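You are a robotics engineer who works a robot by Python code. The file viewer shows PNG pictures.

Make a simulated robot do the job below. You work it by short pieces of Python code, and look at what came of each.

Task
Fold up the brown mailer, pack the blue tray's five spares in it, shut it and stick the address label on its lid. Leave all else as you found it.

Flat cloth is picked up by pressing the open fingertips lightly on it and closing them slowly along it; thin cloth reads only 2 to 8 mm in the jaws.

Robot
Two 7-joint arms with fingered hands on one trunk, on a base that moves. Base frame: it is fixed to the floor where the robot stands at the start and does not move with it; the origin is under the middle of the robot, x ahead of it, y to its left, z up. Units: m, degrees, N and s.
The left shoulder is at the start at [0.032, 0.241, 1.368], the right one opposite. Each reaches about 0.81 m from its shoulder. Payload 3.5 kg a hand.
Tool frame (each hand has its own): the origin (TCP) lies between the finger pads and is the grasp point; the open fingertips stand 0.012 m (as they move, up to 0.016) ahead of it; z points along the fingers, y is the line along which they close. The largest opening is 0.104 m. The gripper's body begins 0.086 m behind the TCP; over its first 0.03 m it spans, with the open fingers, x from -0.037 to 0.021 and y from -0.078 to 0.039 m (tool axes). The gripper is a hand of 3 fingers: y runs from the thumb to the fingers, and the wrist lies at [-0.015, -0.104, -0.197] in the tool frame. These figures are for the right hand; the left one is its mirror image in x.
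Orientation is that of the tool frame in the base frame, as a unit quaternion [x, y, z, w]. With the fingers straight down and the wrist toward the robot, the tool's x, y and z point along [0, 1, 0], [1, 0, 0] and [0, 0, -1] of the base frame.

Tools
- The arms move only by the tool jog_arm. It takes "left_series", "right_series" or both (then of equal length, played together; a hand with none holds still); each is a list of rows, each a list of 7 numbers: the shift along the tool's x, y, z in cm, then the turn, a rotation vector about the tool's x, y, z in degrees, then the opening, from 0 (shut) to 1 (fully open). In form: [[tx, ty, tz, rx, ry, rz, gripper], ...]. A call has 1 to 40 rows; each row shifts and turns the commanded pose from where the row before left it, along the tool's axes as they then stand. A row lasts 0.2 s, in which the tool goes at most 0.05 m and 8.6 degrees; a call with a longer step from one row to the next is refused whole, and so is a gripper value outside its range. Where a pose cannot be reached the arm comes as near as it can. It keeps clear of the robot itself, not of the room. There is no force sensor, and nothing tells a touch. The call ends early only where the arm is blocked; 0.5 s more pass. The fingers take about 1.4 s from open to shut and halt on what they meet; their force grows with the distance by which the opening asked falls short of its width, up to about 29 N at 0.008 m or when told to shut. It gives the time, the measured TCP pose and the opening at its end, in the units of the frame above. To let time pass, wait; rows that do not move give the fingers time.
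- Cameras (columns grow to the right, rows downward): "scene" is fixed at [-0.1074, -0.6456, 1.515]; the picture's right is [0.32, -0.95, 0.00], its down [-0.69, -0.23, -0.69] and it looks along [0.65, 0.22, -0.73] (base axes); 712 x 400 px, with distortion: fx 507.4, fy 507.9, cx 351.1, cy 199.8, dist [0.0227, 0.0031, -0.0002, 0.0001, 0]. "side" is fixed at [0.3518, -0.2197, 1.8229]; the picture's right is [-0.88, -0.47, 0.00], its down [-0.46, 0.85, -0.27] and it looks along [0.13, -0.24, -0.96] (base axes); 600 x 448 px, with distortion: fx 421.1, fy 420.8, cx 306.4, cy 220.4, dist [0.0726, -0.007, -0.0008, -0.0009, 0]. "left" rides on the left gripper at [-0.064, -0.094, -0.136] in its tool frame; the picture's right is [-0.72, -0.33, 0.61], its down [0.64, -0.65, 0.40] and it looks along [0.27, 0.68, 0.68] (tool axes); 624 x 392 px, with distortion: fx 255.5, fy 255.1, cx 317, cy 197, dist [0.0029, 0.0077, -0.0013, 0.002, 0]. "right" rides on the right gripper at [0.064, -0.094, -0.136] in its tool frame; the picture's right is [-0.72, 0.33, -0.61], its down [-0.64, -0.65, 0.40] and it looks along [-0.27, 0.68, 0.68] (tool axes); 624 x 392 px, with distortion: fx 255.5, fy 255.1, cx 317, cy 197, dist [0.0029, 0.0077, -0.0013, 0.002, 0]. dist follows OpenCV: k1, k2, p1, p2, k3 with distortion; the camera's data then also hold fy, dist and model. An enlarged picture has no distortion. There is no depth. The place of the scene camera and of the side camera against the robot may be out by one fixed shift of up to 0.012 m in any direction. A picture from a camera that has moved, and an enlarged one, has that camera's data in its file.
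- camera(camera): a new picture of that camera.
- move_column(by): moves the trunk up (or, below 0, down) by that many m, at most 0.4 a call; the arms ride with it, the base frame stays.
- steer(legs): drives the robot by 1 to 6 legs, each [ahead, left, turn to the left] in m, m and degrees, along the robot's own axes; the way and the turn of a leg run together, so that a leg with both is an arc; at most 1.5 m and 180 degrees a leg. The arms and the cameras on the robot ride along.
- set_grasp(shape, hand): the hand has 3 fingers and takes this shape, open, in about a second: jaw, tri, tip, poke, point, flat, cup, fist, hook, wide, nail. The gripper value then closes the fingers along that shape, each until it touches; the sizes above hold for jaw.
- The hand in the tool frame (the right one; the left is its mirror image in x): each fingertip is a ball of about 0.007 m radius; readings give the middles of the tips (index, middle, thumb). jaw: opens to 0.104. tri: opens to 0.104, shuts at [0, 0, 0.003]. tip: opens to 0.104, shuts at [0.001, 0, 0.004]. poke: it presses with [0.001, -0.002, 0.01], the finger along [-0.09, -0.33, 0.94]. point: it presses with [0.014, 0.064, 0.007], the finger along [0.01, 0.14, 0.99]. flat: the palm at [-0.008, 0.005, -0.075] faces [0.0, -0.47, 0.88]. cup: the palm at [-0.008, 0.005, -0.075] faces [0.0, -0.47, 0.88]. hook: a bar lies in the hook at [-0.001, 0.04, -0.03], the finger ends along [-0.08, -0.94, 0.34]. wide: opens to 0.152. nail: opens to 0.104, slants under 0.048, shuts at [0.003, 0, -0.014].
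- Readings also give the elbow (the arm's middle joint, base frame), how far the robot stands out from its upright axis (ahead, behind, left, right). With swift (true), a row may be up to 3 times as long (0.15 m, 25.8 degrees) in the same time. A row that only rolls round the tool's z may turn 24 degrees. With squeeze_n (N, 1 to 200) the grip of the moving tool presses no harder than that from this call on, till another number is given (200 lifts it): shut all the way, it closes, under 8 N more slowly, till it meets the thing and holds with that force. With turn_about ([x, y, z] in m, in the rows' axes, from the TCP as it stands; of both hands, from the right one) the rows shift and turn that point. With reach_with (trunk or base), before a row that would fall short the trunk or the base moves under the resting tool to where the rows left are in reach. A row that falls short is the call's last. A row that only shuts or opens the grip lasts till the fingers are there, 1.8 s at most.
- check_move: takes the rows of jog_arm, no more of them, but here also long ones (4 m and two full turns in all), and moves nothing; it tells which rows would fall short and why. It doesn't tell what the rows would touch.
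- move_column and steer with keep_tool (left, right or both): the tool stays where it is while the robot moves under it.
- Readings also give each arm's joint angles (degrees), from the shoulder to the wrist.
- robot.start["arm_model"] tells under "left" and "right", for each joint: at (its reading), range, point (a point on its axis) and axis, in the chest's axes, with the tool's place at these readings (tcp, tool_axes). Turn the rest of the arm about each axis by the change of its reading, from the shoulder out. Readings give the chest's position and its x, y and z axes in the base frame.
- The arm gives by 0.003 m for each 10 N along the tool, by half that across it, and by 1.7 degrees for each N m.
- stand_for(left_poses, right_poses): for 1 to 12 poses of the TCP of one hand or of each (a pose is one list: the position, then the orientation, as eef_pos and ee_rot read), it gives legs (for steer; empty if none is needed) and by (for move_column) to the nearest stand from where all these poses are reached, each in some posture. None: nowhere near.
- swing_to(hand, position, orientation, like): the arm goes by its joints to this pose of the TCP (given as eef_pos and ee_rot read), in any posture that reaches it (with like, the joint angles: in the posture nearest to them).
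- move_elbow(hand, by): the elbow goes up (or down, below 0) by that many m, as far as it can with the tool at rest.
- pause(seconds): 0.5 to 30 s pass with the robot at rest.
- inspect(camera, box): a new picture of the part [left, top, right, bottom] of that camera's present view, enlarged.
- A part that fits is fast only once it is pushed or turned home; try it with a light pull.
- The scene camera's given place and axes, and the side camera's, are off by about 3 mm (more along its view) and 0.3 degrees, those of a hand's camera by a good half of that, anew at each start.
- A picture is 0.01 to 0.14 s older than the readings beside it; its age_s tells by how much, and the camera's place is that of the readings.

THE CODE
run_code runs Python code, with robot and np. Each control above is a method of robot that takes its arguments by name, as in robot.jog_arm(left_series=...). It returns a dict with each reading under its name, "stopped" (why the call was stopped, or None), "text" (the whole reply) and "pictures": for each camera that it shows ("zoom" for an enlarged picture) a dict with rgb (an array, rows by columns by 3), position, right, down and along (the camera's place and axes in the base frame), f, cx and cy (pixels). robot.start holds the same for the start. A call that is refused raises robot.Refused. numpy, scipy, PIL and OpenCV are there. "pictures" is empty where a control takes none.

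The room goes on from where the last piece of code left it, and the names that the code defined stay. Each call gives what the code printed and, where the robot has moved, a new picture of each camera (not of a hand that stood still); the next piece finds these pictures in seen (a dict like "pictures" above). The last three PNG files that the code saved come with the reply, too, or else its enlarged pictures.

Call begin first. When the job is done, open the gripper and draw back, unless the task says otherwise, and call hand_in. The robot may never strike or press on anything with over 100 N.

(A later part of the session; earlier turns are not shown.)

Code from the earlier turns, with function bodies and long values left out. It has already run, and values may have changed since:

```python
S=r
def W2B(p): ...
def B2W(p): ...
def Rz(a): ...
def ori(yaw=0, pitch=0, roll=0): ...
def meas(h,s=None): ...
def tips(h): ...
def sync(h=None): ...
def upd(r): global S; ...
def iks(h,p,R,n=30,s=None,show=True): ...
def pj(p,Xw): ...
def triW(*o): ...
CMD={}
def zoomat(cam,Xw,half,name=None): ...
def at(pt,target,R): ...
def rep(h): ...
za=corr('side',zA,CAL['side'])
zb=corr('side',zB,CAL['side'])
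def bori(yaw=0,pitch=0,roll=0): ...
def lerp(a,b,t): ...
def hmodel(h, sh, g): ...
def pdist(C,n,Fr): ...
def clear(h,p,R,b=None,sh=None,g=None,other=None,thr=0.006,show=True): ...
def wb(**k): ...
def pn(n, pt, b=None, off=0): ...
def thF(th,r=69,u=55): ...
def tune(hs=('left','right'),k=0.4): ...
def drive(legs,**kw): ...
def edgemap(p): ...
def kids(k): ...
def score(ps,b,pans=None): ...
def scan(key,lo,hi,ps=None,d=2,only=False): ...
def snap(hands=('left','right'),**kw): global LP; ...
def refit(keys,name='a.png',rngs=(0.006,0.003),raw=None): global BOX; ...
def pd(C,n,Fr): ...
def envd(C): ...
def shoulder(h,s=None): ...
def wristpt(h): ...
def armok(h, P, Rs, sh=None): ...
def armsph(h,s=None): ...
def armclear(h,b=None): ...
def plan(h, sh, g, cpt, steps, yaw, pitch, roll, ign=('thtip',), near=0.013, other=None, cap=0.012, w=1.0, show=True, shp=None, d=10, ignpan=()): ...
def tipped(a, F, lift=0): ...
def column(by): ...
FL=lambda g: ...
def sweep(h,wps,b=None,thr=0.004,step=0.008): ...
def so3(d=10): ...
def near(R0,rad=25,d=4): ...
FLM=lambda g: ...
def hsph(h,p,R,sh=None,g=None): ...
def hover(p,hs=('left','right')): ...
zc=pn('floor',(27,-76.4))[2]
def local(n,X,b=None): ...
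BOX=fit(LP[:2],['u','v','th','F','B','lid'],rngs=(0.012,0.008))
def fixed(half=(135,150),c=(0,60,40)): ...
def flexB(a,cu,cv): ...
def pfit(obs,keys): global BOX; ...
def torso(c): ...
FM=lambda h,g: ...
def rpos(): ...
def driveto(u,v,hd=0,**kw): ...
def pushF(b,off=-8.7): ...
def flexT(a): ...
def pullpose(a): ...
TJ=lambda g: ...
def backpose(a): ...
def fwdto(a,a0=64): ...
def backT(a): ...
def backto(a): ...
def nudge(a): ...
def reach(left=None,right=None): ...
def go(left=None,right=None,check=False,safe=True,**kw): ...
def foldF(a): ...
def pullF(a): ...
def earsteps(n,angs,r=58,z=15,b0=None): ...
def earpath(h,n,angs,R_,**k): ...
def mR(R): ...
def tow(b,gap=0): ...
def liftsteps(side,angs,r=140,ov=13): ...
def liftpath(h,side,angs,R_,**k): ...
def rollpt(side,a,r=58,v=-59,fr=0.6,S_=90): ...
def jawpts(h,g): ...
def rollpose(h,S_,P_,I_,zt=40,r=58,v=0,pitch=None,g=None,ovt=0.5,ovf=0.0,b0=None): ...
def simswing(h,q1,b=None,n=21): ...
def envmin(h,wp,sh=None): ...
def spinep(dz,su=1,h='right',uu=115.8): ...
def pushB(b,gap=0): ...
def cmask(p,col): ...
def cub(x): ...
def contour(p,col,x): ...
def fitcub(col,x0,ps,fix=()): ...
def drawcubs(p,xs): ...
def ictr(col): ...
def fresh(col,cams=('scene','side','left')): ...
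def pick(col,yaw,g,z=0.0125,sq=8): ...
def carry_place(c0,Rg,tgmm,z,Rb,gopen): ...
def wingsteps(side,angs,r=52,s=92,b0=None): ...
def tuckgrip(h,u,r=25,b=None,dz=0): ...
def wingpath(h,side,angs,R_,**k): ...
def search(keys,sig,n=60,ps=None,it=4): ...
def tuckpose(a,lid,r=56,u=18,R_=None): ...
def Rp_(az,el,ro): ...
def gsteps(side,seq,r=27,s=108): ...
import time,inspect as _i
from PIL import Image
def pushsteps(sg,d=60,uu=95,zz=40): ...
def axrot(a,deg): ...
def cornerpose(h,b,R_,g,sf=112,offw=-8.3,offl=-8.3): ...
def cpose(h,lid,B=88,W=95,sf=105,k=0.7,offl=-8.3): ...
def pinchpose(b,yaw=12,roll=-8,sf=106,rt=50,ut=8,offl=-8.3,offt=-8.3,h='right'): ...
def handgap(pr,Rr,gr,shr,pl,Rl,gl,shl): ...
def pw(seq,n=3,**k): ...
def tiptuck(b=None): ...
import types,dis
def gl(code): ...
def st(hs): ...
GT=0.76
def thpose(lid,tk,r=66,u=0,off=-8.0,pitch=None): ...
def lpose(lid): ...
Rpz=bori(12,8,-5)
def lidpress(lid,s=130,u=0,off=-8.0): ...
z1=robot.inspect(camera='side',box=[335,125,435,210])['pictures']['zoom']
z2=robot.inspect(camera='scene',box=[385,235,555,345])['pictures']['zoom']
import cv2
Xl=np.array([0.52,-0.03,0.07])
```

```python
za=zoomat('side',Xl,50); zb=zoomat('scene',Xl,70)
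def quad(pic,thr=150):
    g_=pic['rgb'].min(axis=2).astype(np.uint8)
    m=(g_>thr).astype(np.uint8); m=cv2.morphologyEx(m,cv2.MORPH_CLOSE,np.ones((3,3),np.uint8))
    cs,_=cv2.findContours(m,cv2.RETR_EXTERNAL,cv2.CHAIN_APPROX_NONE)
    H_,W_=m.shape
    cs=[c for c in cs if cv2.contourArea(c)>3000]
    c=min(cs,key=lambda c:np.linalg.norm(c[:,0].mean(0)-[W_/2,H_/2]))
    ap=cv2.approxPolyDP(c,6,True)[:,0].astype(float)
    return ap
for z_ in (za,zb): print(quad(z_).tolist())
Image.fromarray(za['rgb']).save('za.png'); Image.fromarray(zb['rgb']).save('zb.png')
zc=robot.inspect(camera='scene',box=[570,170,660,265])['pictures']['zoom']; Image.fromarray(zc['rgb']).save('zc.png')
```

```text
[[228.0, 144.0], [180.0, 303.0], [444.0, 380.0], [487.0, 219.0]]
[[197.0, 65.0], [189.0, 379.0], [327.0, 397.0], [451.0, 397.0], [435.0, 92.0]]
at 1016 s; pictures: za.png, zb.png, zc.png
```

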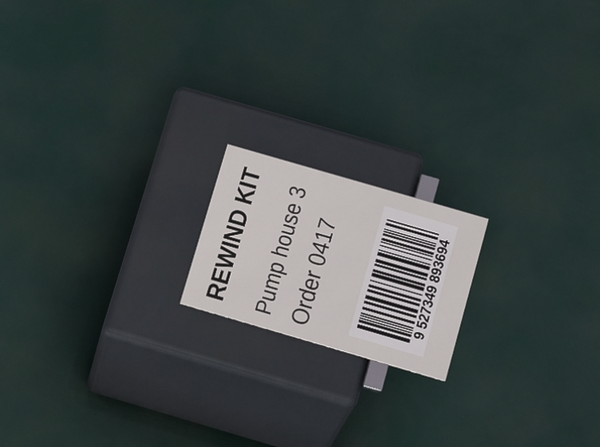

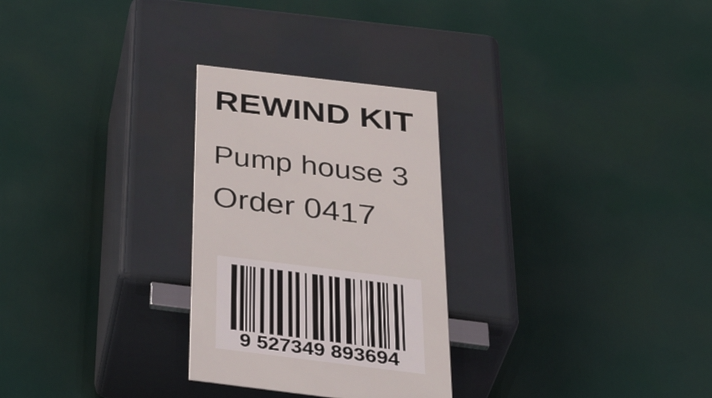

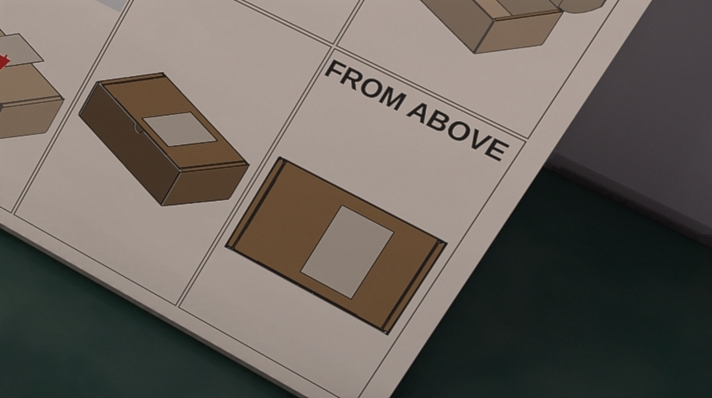

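```python
src=np.float32([[280,156],[447,242],[388,335],[225,246]]); dst=np.float32([[-121.7,78],[121.7,78],[121.7,-78],[-121.7,-78]])
Hm=cv2.getPerspectiveTransform(src,dst)
lc=cv2.perspectiveTransform(np.float32([[[342,205],[393,232],[351,299],[300,271]]]),Hm)[0]; print(np.round(lc,1),lc.mean(0))
S_=np.array([[4,0,560],[0,-4,380],[0,0,1]])
Image.fromarray(cv2.warpPerspective(zc['rgb'],S_@Hm,(1120,760),flags=cv2.INTER_CUBIC)).save('a.png')
A_={'TL':((180,303),(196.5,65)),'TR':((228,144),(436,92)),'BL':((444.5,380.5),(189,380)),'barL':((381,391),(150,303)),'barR':((439,178),(488,345))}
for k_,(a_,b_) in A_.items():
    print(k_,triW((za,*a_),(zb,*b_)))
```

```text
[[-17.1  56.1]
 [ 57.3  55.4]
 [ 57.4 -57.9]
 [-18.3 -57.5]] [19.8425 -0.9735]
TL (array([ 0.454 , -0.0244,  0.075 ]), [0.00027121088289796044, 0.0002712108828980489])
TR (array([0.5171, 0.0172, 0.0753]), [0.0003687523628403474, 0.00036875236284039035])
BL (array([ 0.5168, -0.1188,  0.0742]), [0.00029802461917518094, 0.0002980246191750633])
barL (array([ 0.4934, -0.1056,  0.0744]), [0.00045241465501737334, 0.0004524146550172367])
barR (array([ 0.5763, -0.0507,  0.0745]), [7.314049923689229e-05, 7.314049923695121e-05])
at 1016 s; pictures: a.png
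```

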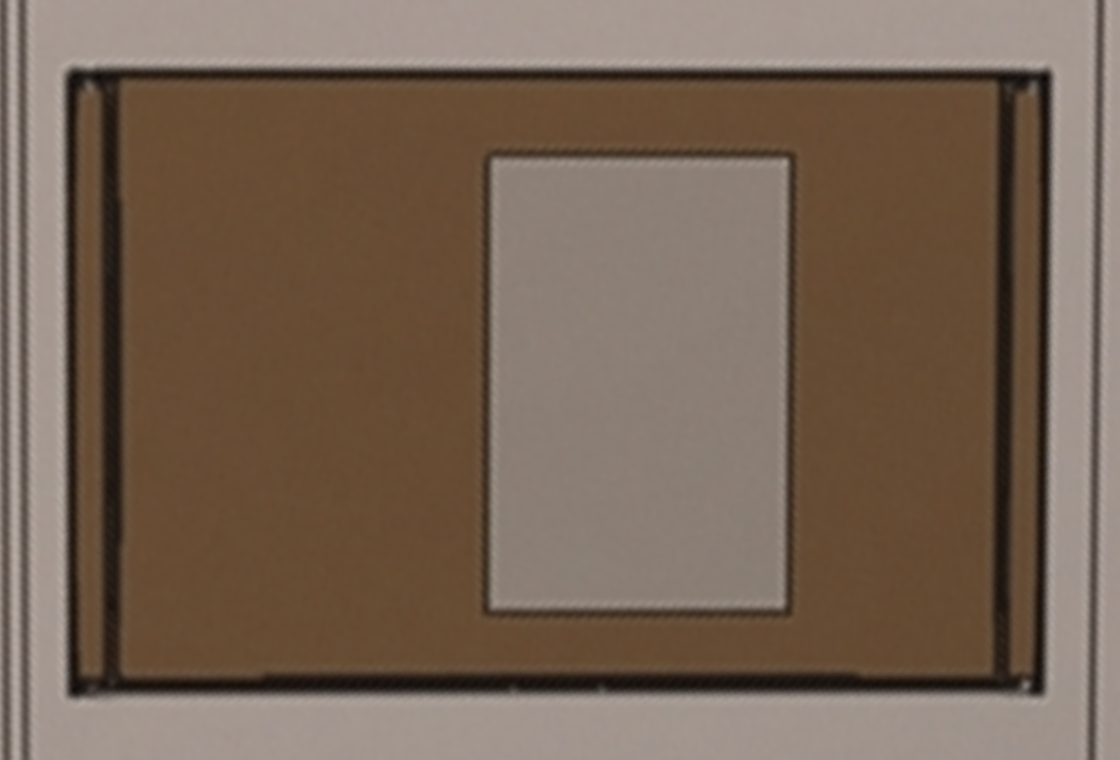

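```python
am=robot.start['arm_model']['right']
print({k:(v if k not in('joints',) else None) for k,v in am.items()} if isinstance(am,dict) and len(str(am))<2500 else str(am)[:2500])
LTL=np.array([0.454,-0.0244,0.075]); lw=np.array([63.1,41.6,0]); lw/=np.linalg.norm(lw); lup=np.array([-lw[1],lw[0],0])
LW,LL=0.0756,0.1134
LC=LTL+lw*LW/2-lup*LL/2; LE=LC-lup*LL/2; LYAW=np.degrees(np.arctan2(lw[1],lw[0])); print(LC,LE,LYAW)
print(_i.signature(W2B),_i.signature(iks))
print({k:v for k,v in S.items() if k not in ('text','pictures')} if len(str(S))<100 else list(S.keys()))
```

```text
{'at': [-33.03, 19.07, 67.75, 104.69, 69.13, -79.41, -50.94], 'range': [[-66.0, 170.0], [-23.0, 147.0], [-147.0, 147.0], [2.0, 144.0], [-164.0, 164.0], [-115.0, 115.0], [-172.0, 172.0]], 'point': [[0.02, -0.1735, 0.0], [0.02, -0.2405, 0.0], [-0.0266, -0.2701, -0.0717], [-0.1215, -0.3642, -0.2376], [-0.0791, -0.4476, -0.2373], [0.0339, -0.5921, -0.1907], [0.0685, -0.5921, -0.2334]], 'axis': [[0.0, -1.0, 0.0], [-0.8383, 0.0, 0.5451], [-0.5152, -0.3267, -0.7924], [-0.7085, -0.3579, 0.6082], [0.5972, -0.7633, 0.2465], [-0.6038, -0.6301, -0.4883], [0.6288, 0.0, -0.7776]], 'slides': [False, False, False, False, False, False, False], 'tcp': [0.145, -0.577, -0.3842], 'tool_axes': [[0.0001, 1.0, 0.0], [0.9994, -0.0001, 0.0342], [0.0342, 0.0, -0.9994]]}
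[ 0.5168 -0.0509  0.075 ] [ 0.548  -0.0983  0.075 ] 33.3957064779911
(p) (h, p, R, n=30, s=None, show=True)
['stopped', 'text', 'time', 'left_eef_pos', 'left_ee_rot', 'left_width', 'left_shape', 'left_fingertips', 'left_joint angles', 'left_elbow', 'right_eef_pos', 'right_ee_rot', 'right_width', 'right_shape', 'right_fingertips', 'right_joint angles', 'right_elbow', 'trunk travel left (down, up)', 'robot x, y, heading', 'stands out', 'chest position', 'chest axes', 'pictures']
at 1016 s; pictures: none, as the robot has not moved
```

```python
print(S['trunk travel left (down, up)'],S['stands out'],S['chest position'],np.round(S['chest axes'],2).tolist(),S['right_joint angles'],S['left_joint angles'])
print(gl(iks.__code__),gl(simswing.__code__))
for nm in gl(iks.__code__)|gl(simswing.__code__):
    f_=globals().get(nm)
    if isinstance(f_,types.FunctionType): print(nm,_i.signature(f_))
r_=iks('right',np.array([0.1,-0.1,0.1]),ori(0,70,0)); print(type(r_),r_[:1] if r_ else r_)
```

```text
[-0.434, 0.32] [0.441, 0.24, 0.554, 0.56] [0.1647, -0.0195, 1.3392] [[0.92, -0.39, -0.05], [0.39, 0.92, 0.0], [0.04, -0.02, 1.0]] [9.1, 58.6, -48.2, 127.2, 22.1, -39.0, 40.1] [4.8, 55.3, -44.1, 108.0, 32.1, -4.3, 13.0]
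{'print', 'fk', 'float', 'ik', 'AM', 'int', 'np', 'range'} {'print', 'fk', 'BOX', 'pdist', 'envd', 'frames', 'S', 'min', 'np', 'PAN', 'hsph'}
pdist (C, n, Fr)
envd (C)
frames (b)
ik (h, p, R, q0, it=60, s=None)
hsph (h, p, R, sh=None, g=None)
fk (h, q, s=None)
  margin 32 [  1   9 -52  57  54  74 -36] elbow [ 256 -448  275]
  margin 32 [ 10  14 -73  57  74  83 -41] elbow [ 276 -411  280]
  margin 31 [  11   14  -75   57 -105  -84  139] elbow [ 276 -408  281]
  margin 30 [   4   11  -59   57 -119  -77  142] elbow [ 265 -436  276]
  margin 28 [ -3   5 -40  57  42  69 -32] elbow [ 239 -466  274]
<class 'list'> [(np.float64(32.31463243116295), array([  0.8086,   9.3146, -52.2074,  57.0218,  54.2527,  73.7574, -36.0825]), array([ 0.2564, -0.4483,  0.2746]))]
at 1016 s; pictures: none, as the robot has not moved
```

```python
def hyp(p,R_,stand):
    (cu,cv),chd=rpos(); u,v,hd,dz=stand
    Q=Rz(chd-hd)
    return Q@(p-np.array([u,v,dz]))+np.array([cu,cv,0]),Q@R_,(lambda x:Q.T@(x-np.array([cu,cv,0]))+np.array([u,v,dz]))
print(np.round(Rz(90),2).tolist(),np.round(ori(33.4,75,0),2).tolist())
GP=LE+lup*0.011
t0=time.time()
for al in (15,30):
  for stand in [(0.2,-0.52,0,-0.15),(0.2,-0.52,-25,-0.15),(0.3,-0.52,0,-0.15),(0.3,-0.52,-25,-0.15),(0.3,-0.52,-25,-0.05),(0.3,-0.52,20,-0.15),(0.4,-0.52,0,-0.1),(0.4,-0.52,20,-0.1),(0.35,-0.52,0,-0.22)]:
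    p_,R_,back=hyp(GP,ori(LYAW,90-al,0),stand)
    r_=iks('right',p_,R_,n=10,show=False)
    print(al,stand,[(round(m),np.round(q).astype(int).tolist(),np.round(back(e)*1000).astype(int).tolist()) for m,q,e in r_[:2]])
print(time.time()-t0)
```

```text
[[0.0, -1.0, 0.0], [1.0, 0.0, 0.0], [0.0, 0.0, 1.0]] [[-0.83, -0.14, -0.53], [-0.55, 0.22, 0.81], [0.0, 0.97, -0.26]]
15 (0.2, -0.52, 0, -0.15) [(49, [-6, 35, -4, 69, -6, 66, 42], [615, -490, 177]), (28, [6, 5, 45, 69, -65, 86, 71], [489, -444, 129])]
15 (0.2, -0.52, -25, -0.15) [(35, [35, 21, -46, 37, -3, 73, 43], [590, -471, 192]), (26, [30, 3, 16, 38, -67, 84, 59], [528, -451, 171])]
15 (0.3, -0.52, 0, -0.15) [(47, [-10, 24, -4, 82, -15, 54, 39], [664, -512, 150]), (14, [1, -9, 40, 82, -70, 80, 69], [512, -467, 125])]
15 (0.3, -0.52, -25, -0.15) [(42, [24, 19, -43, 59, -7, 56, 37], [661, -506, 162]), (12, [17, -11, 18, 59, -77, 79, 63], [536, -474, 145])]
15 (0.3, -0.52, -25, -0.05) []
15 (0.3, -0.52, 20, -0.15) [(35, [-30, 12, 25, 89, -18, 61, 42], [632, -501, 166]), (17, [-16, -6, 50, 89, -51, 76, 64], [531, -477, 134])]
15 (0.4, -0.52, 0, -0.1) [(26, [-6, 3, 2, 72, -36, 60, 38], [661, -499, 174]), (12, [-3, -11, 24, 72, -62, 72, 49], [595, -483, 177])]
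15 (0.4, -0.52, 20, -0.1) [(17, [-19, -6, 28, 82, -39, 67, 42], [628, -486, 186]), (13, [-16, -10, 35, 82, -47, 71, 46], [605, -481, 185])]
15 (0.35, -0.52, 0, -0.22) [(41, [-14, 28, -9, 103, -7, 35, 33], [732, -528, 91]), (7, [-5, -16, 32, 103, -75, 70, 79], [523, -495, 62])]
30 (0.2, -0.52, 0, -0.15) [(56, [-10, 56, -21, 85, 18, 46, 29], [688, -493, 248]), (25, [3, 2, 47, 85, -82, 81, 86], [475, -456, 126])]
30 (0.2, -0.52, -25, -0.15) [(60, [42, 37, -71, 62, 15, 48, 38], [656, -501, 235]), (26, [22, 3, 14, 62, -82, 73, 79], [510, -480, 152])]
30 (0.3, -0.52, 0, -0.15) [(46, [-12, 45, -19, 98, 12, 31, 24], [749, -508, 206]), (10, [0, -13, 42, 98, -90, 76, 85], [494, -473, 127])]
30 (0.3, -0.52, -25, -0.15) [(57, [37, 34, -71, 77, 22, 34, 24], [738, -507, 214]), (11, [13, -12, 14, 77, -94, 70, 81], [522, -493, 139])]
30 (0.3, -0.52, -25, -0.05) [(38, [30, 15, -56, 40, -3, 55, 33], [654, -473, 271]), (17, [22, -6, 16, 40, 97, -73, -126], [567, -461, 252])]
30 (0.3, -0.52, 20, -0.15) [(22, [-44, 31, 14, 104, 6, 38, 26], [725, -499, 232]), (6, [-4, -17, 70, 104, -82, 84, 85], [465, -442, 131])]
30 (0.4, -0.52, 0, -0.1) [(45, [-10, 22, -19, 91, -15, 29, 31], [750, -513, 195]), (12, [-10, -11, 19, 91, 102, -56, -112], [595, -517, 179])]
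30 (0.4, -0.52, 20, -0.1) [(33, [-31, 10, 10, 99, -25, 37, 37], [717, -511, 214]), (12, [-23, -11, 32, 99, -62, 54, 62], [610, -514, 196])]
30 (0.35, -0.52, 0, -0.22) [(28, [-12, 46, -19, 116, 28, 14, 8], [805, -509, 142]), (6, [-6, -17, 31, 116, 84, -68, -82], [522, -499, 63])]
3.549267053604126
at 1016 s; pictures: none, as the robot has not moved
```

```python
wl_=[(np.array([-0.19,-0.04,0.18]),ori(-30,10,15),0.45)]
wr_=[(np.array([0.18,-0.05,0.17]),ori(33,40,0),0.45)]
sweep('left',wl_); sweep('right',wr_)
go(left=wl_,right=wr_)
upd(robot.move_column(by=-0.17,keep_tool='both')); sync()
print(S['stopped'],shoulder('right'),np.round(S['chest axes'],2).tolist(),S['stands out'],meas('left')[0],meas('right')[0])
p_,R_=CMD['right'][:2]
go(right=[(p_,R_,0.0,8)],squeeze_n=10)
p_,R_=meas('right'); print(S['right_width'],np.round((tips('right')-p_)@R_*1000,1).tolist())
zoomat('side',p_,30)
```

```text
sweep {}
sweep {}
None [ 0.2298 -0.4165  0.4038] [[0.91, -0.39, -0.16], [0.39, 0.92, 0.0], [0.15, -0.06, 0.99]] [0.518, 0.24, 0.582, 0.585] [-0.191  -0.0407  0.1827] [ 0.1778 -0.0492  0.173 ]
0.0 [[6.2, 4.6, 4.3], [-11.2, 3.2, 2.9], [-0.4, -2.4, 3.4]]
at 1024 s; pictures: scene, right, left, side, 1647_zoom.png
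```

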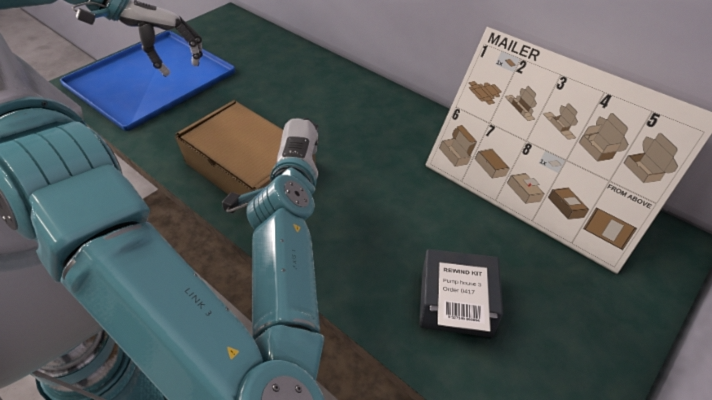

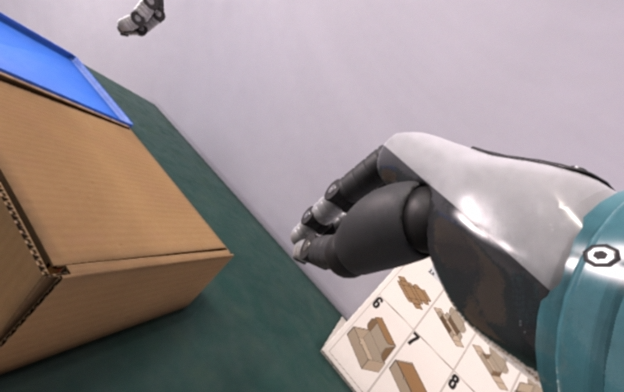

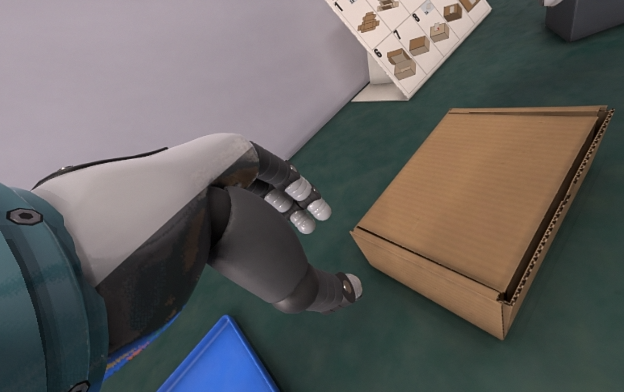

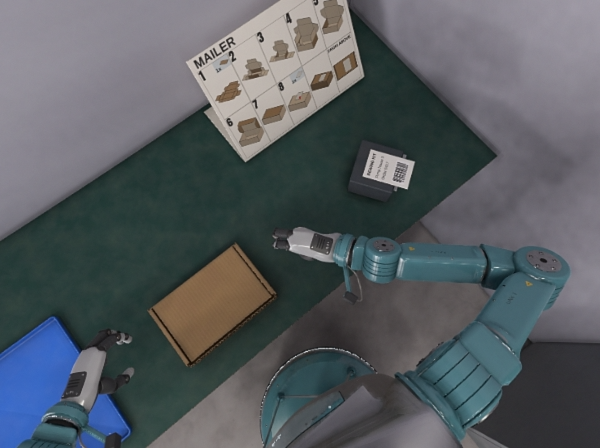

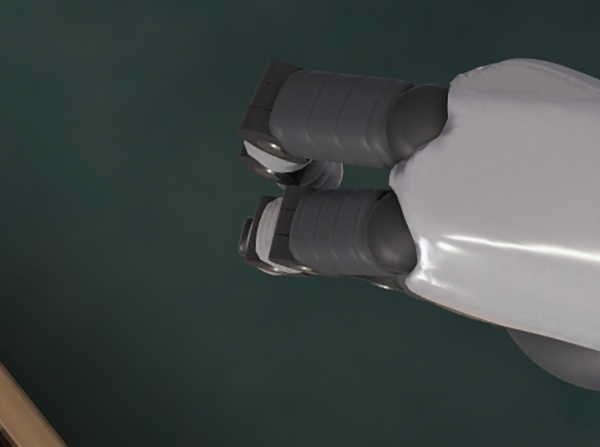

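```python
p_,R_=CMD['right'][:2]
go(right=[(p_,R_,0.35,3)])
print(B2W(np.array(S['right_elbow'])),S['right_joint angles'])
upd(robot.move_elbow(hand='right',by=-0.12)); sync()
print(B2W(np.array(S['right_elbow'])),S['right_joint angles'],S['stands out'])
for stand in [(0.15,-0.53,0,0),(0.2,-0.53,0,0),(0.15,-0.53,-15,0)]:
  for d_ in (0,0.1):
    p_,R_,back=hyp(GP-lup*d_+np.array([0,0,d_*0.3]),ori(LYAW,75,0),stand)
    r_=iks('right',p_,R_,n=10,show=False)
    print(stand,d_,[(round(m),np.round(q).astype(int).tolist(),np.round(back(e)*1000).astype(int).tolist()) for m,q,e in r_[:2]])
```

```text
[ 0.4982 -0.4145  0.2621] [-1.6, 64.2, -16.3, 138.0, 6.3, -21.3, 48.1]
[ 0.379  -0.458   0.1454] [-6.6, 29.4, 5.0, 138.1, 51.8, -42.5, -15.9] [0.519, 0.24, 0.582, 0.46]
(0.15, -0.53, 0, 0) 0 [(45, [-6, 41, 1, 70, -1, 70, 45], [591, -482, 178]), (29, [7, 12, 45, 70, -56, 86, 75], [476, -439, 113])]
(0.15, -0.53, 0, 0) 0.1 [(37, [-26, 49, 9, 75, 10, 78, 43], [625, -537, 230]), (17, [3, 13, 61, 75, -57, 98, 86], [484, -466, 116])]
(0.2, -0.53, 0, 0) 0 [(53, [-9, 37, 1, 80, -4, 62, 42], [623, -498, 166]), (28, [4, 5, 43, 80, -59, 82, 75], [486, -453, 105])]
(0.2, -0.53, 0, 0) 0.1 [(36, [-30, 45, 11, 86, 7, 70, 40], [659, -559, 223]), (19, [1, 4, 61, 86, -60, 96, 87], [487, -476, 106])]
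(0.15, -0.53, -15, 0) 0 [(48, [21, 39, -29, 61, -1, 67, 45], [597, -488, 172]), (34, [20, 13, 22, 61, -57, 81, 71], [499, -458, 122])]
(0.15, -0.53, -15, 0) 0.1 [(43, [7, 53, -22, 71, 8, 72, 45], [635, -558, 212]), (25, [12, 15, 36, 71, -58, 90, 82], [506, -502, 119])]
at 1027 s; pictures: scene, right, side
```

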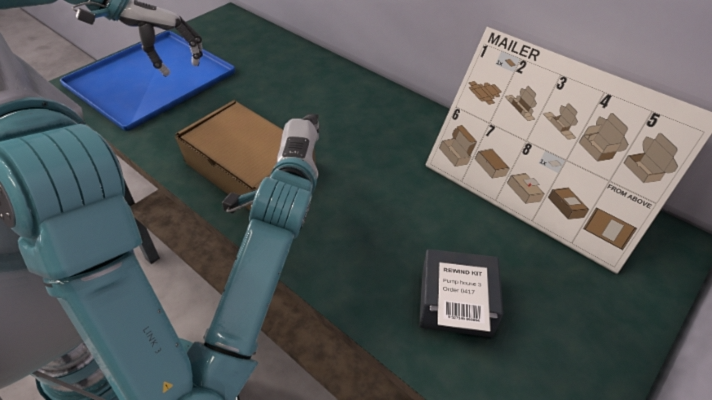

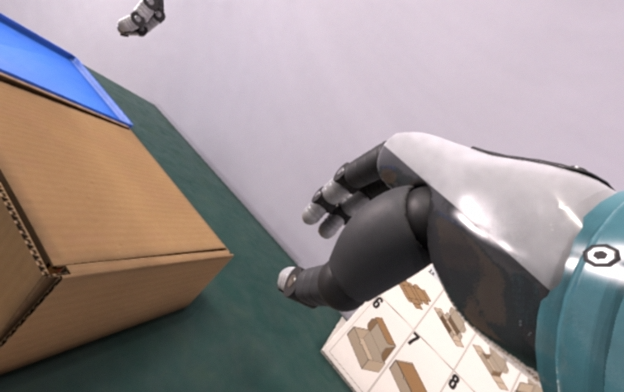

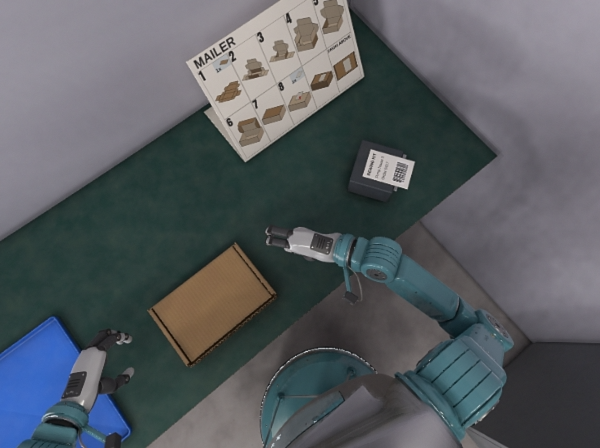

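```python
driveto(0.16,-0.53,0); sync()
RLab=ori(LYAW,75,0)
PIN=np.array([0,0.001,0.0035])   # pinch point in the tool frame
def labpose(d=0.0,dz=0.0,R_=None):
    R_=RLab if R_ is None else R_
    X=LE+lup*(0.0125-d); X[2]=0.0743+dz
    return at(PIN,X,R_)
w=[(labpose(0.06,0.09),ori(LYAW,60,0),0.35),(labpose(0.05,0.0),RLab,0.35)]
sweep('right',w)
for x in w+[(labpose(0),RLab,0.35)]: print(envmin('right',x))
print(go(right=w+[(labpose(0),RLab,0.35)],check=True))
```

```text
base [ 164. -526.] 0.07605300883767896
sweep {}
Traceback (most recent call last):
  File "code216", line 10, in <module>
    for x in w+[(labpose(0),RLab,0.35)]: print(envmin('right',x))
                                               ~~~~~~^^^^^^^^^^^
  File "code123", line 3, in envmin
    for p,R_,g in expand(h,wp,0.01,4):
                  ~~~~~~^^^^^^^^^^^^^
ValueError: matmul: Input operand 1 does not have enough dimensions (has 0, gufunc core with signature (n?,k),(k,m?)->(n?,m?) requires 1)
at 1029 s; pictures: scene, right, left, side
```

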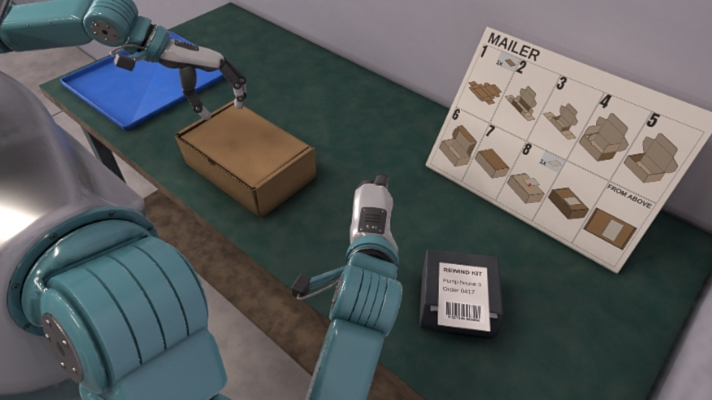

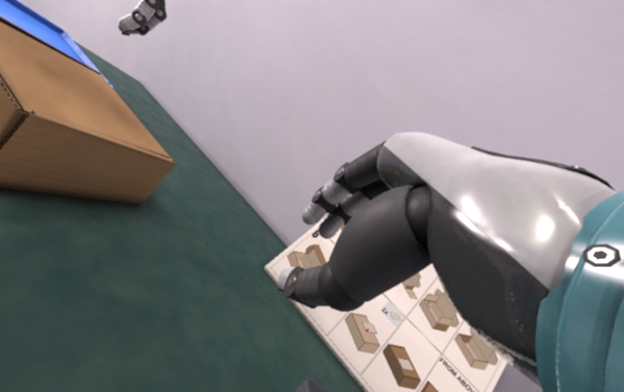

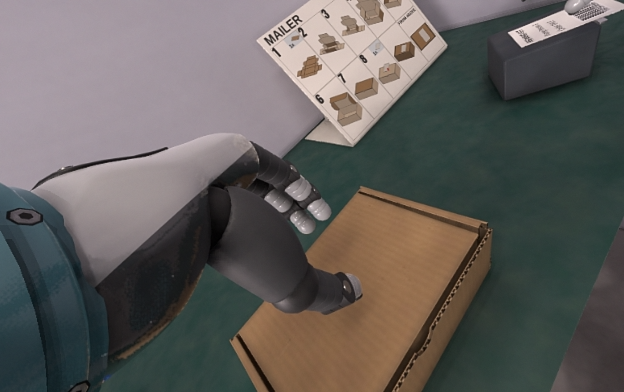

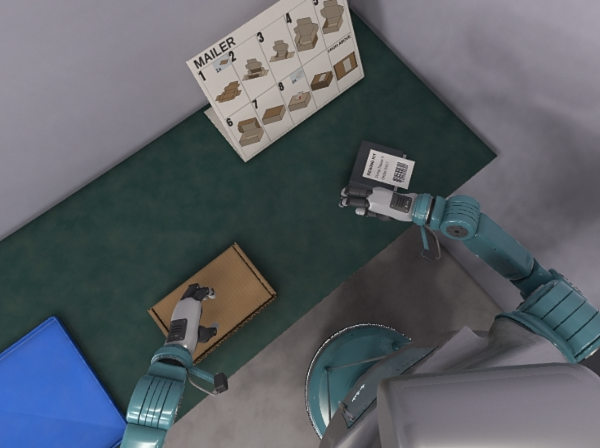

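```python
print(envmin('right',w+[(labpose(0),RLab,0.35)]))
def tabgap(h,p,R_,sh,g):
    C_,r_,l_=hsph(h,p,R_,sh,g); C_=np.array(C_); r_=np.array(r_)
    dv=np.maximum(-0.19-C_[:,1],0); dz=np.maximum(C_[:,2],0)
    d=np.hypot(dv,dz)-r_; i=d.argmin(); return round(d[i]*1000),l_[i],np.round(C_[i]*1000).tolist()
print(tabgap('right',labpose(0),RLab,'jaw',0.35), set(hsph('right',np.zeros(3),np.eye(3),'jaw',0.3)[2]))
print(go(right=w+[(labpose(0),RLab,0.35)],check=True))
```

```text
-9
(19, 'wrist0', [644.0, -217.0, 47.0]) {'th0', 'cam0', 'ix1', 'wristtip', 'th1', 'ixtip', 'palm1', 'camtip', 'md0', 'wrist0', 'wrist1', 'cam', 'md2', 'palmtip', 'md1', 'th2', 'palm0', 'mdtip', 'ix2', 'thtip', 'ix0'}
['every row is in reach']
True
at 1029 s; pictures: scene, side
```

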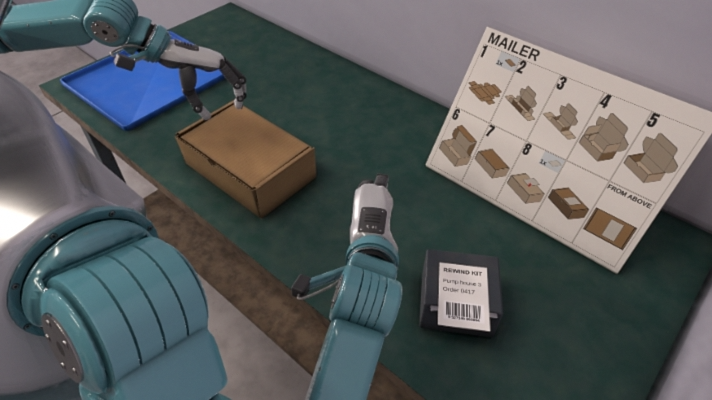

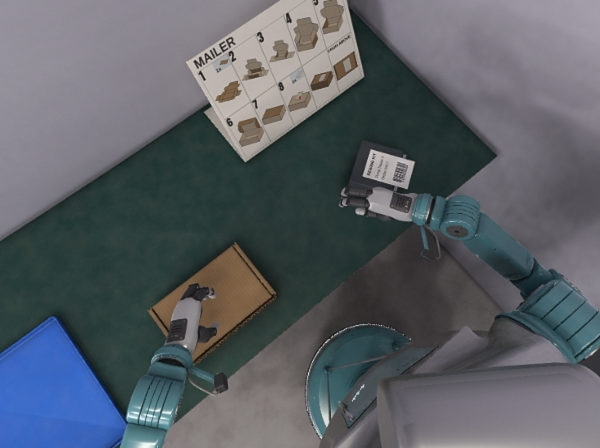

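```python
wl_=[(np.array([0.12,-0.06,0.18]),ori(-35,10,15),0.45),(np.array([0.28,-0.03,0.12]),ori(-45,15,15),0.45)]
sweep('left',wl_)
go(left=wl_,right=w)
tune(('right',))
print(rep('right'),B2W(np.array(S['right_elbow'])),S['stands out'])
zl=zoomat('left',LE,70); za=zoomat('side',LE,45); zr=zoomat('right',LE+lup*0.02,90)
```

```text
sweep {}
right err [ 0.4  0.3 -1.6] rot [-0.1 -0.1 -0.1] tips [[560.7, -126.4, 94.5], [574.9, -117.0, 94.2], [574.1, -135.5, 45.6]] w 0.0362
None [ 0.5208 -0.492   0.1274] [0.559, 0.24, 0.344, 0.597]
at 1033 s; pictures: scene, right, left, side, 1660_zoom.png, 1661_zoom.png, 1663_zoom.png
```

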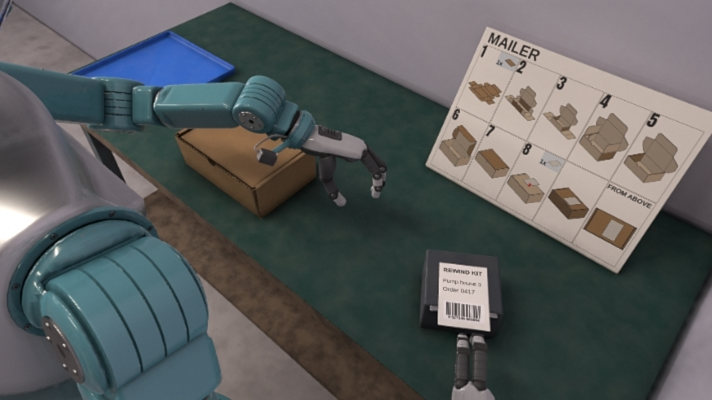

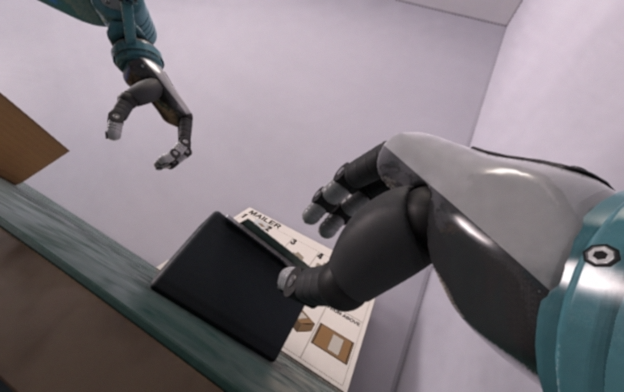

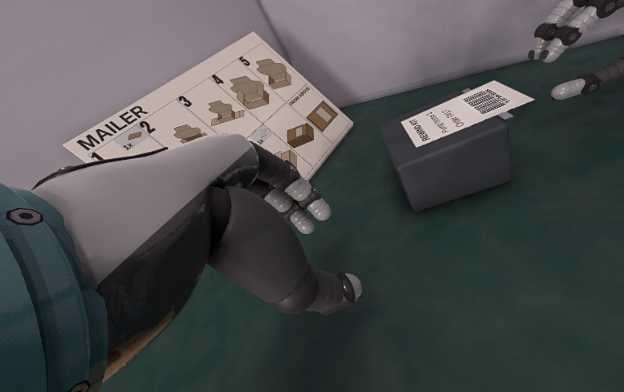

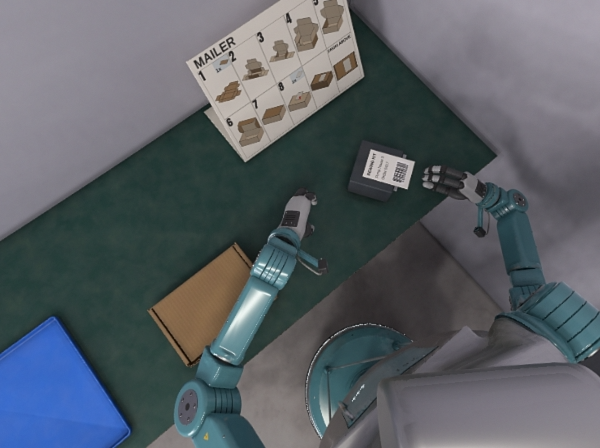

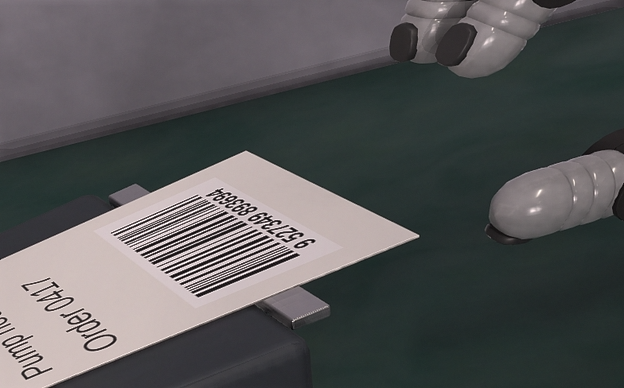

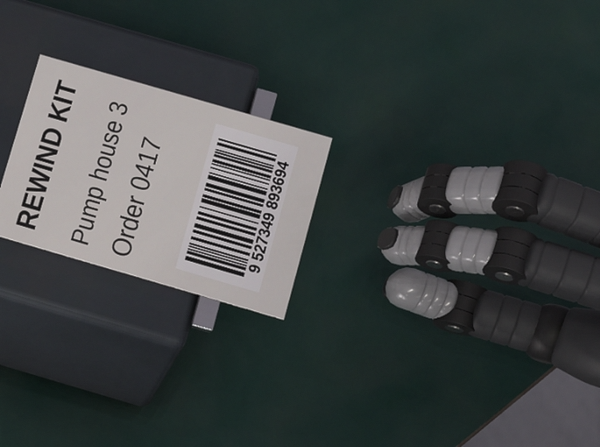

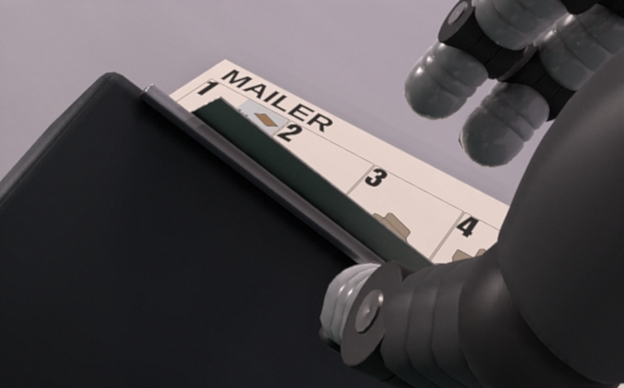

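```python
print(triW((zl,419,237),(za,285,320)),triW((zl,419,237),(zr,220,97)),triW((zl,246,151),(za,333,137)))
print('model BL,BR',LE-lw*LW/2,LE+lw*LW/2)
for X_ in (LE-lw*LW/2,LE-lw*LW/2+lup*0.024): print(pj(zr,X_),pj(zl,X_),pj(za,X_))
for X_ in tips('right'): print('tip',pj(zl,X_),pj(za,X_),pj(zr,X_))
```

```text
(array([ 0.5161, -0.1204,  0.0764]), [0.0002728424777740543, 0.0002728424777739323]) (array([ 0.518 , -0.1204,  0.0745]), [0.000755759829244724, 0.0007557598292447555]) (array([ 0.5795, -0.0784,  0.0764]), [0.0006292118992684356, 0.0006292118992684018])
model BL,BR [ 0.5164 -0.1191  0.075 ] [ 0.5795 -0.0775  0.075 ]
[[219.8428  93.0055]] [[410.3154 243.2862]] [[282.9889 318.7441]]
[[192.87   107.0716]] [[292.4428 290.8344]] [[219.8437 300.175 ]]
tip [[469.2539  60.9836]] [[398.4195 243.2056]] [[432.6616  97.034 ]]
tip [[422.4649  48.9332]] [[409.0099 202.0216]] [[487.2495 145.186 ]]
tip [[518.9088 217.5019]] [[406.0521 286.6638]] [[363.7949 318.4865]]
at 1033 s; pictures: none, as the robot has not moved
```

```python
go(right=[(labpose(0.025,0.001),RLab,0.25,3),(labpose(0.001,0.001),RLab,0.25,4)])
tune(('right',)); rep('right')
zl=zoomat('left',LE,60); za=zoomat('side',LE,40); zr=zoomat('right',LE+lup*0.01,90)
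```

```text
right err [-0.1  1.2  0.9] rot [ 0.2  0.1 -0.1] tips [[533.8, -85.2, 95.8], [548.5, -76.7, 95.2], [545.5, -92.1, 55.8]] w 0.0253
at 1035 s; pictures: scene, right, side, 1668_zoom.png, 1669_zoom.png, 1671_zoom.png
```

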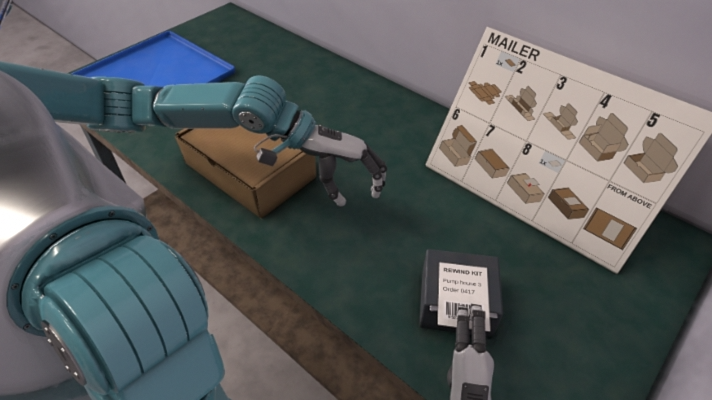

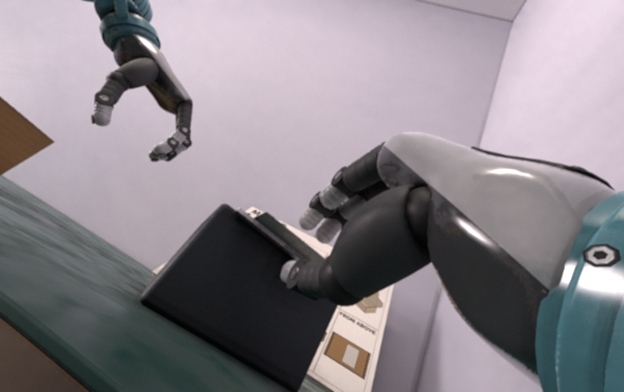

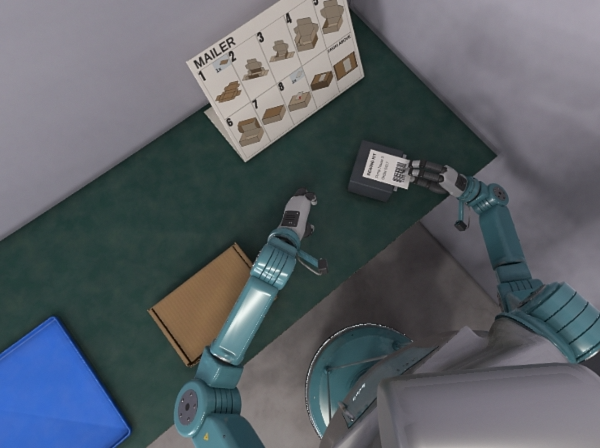

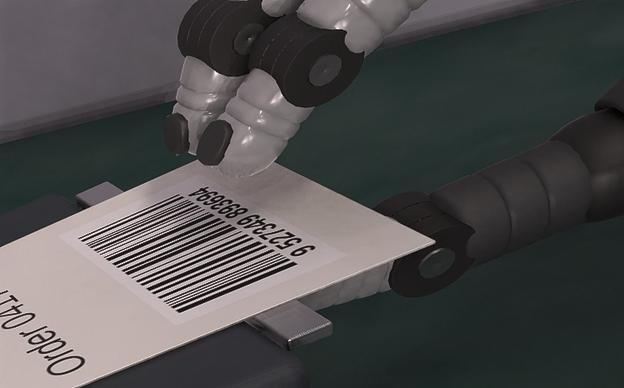

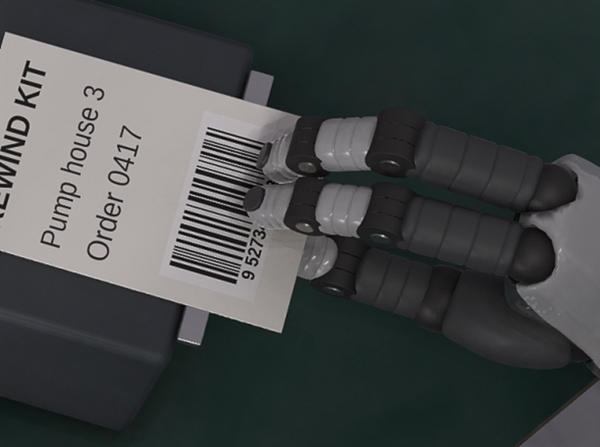

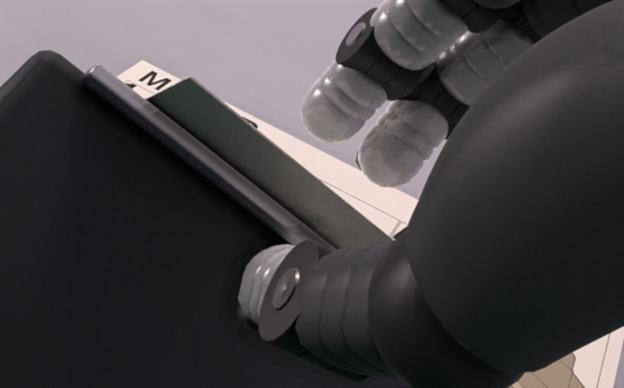

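```python
p_,R_=CMD['right'][:2]
go(right=[(p_,R_,0.12,3),(p_,R_,0.05,3)],squeeze_n=10)
go(right=[(p_,R_,0.0,5)],squeeze_n=10)
rep('right'); pm,Rm=meas('right'); print(np.round((tips('right')-pm)@Rm*1000,1).tolist())
zl=zoomat('left',LE+lup*0.03,80); za=zoomat('side',LC,45); zr=zoomat('right',LE+lup*0.01,90)
```

```text
right err [-0.1  1.2  1.1] rot [-0.  -0.  -0.2] tips [[535.9, -89.5, 79.9], [550.1, -80.4, 80.3], [543.3, -88.8, 68.0]] w 0.0001
[[6.3, 3.9, 3.5], [-10.6, 4.3, 3.2], [-0.3, -8.5, 3.2]]
at 1039 s; pictures: scene, right, side, 1678_zoom.png, 1679_zoom.png, 1681_zoom.png
```

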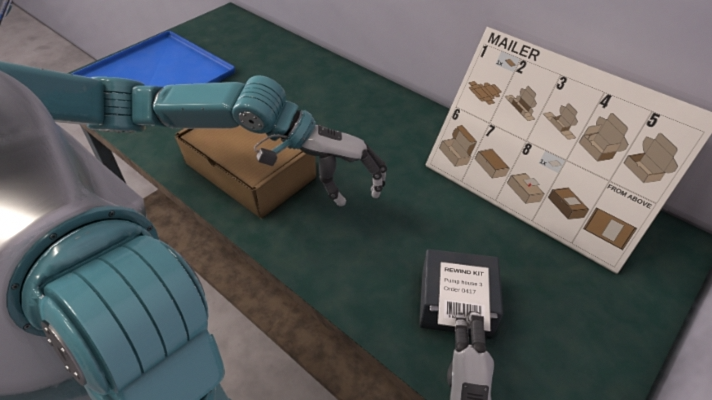

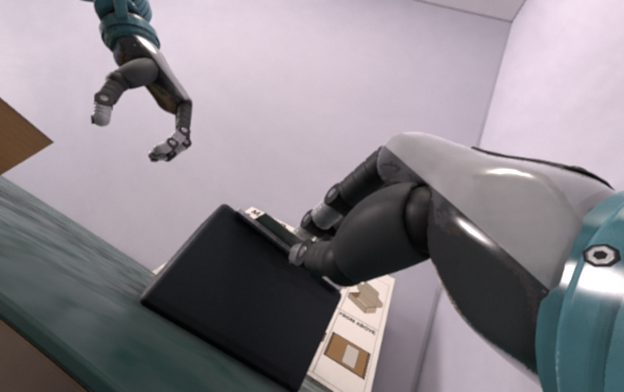

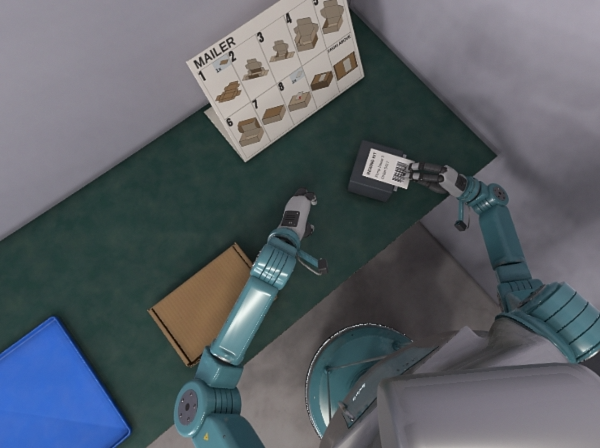

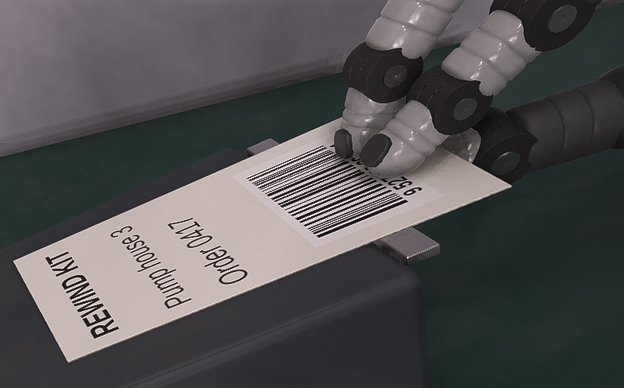

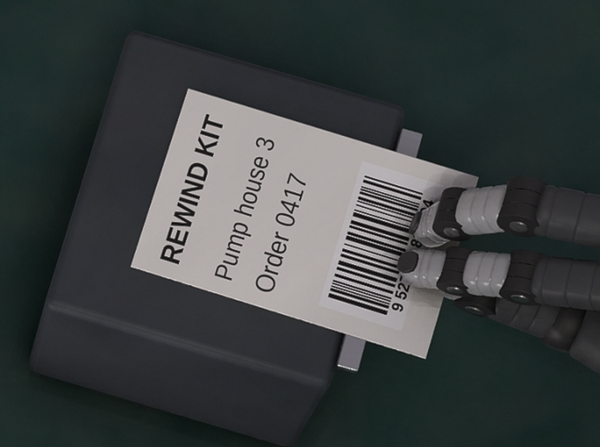

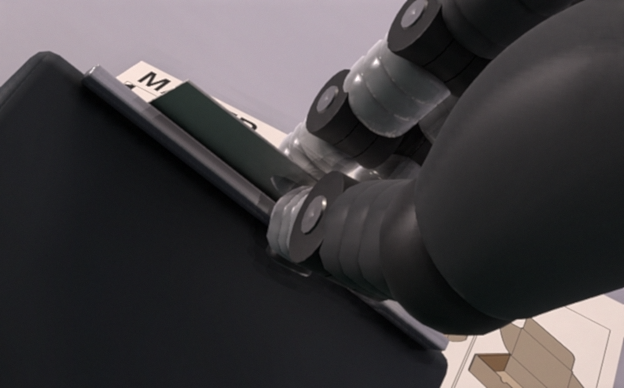

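```python
p0,R0=CMD['right'][:2]; PL0=(p0.copy(),R0.copy())
go(right=[(p0-lup*0.004+np.array([0,0,0.008]),R0,0.0,6)],squeeze_n=15)
rep('right'); pm,Rm=meas('right'); print(np.round((tips('right')-pm)@Rm*1000,1).tolist())
zl=zoomat('left',LE+lup*0.04,85); za=zoomat('side',LC,45); zr=zoomat('right',LE+lup*0.01,110)
```

```text
right err [1.  0.9 0.3] rot [-0.  -0.  -0.2] tips [[536.9, -95.0, 84.6], [553.6, -83.3, 88.4], [545.3, -92.7, 77.1]] w 0.0001
[[9.2, 1.4, 3.8], [-11.2, 5.3, 3.5], [0.9, -6.5, 3.1]]
at 1040 s; pictures: scene, right, side, 1686_zoom.png, 1687_zoom.png, 1689_zoom.png
```

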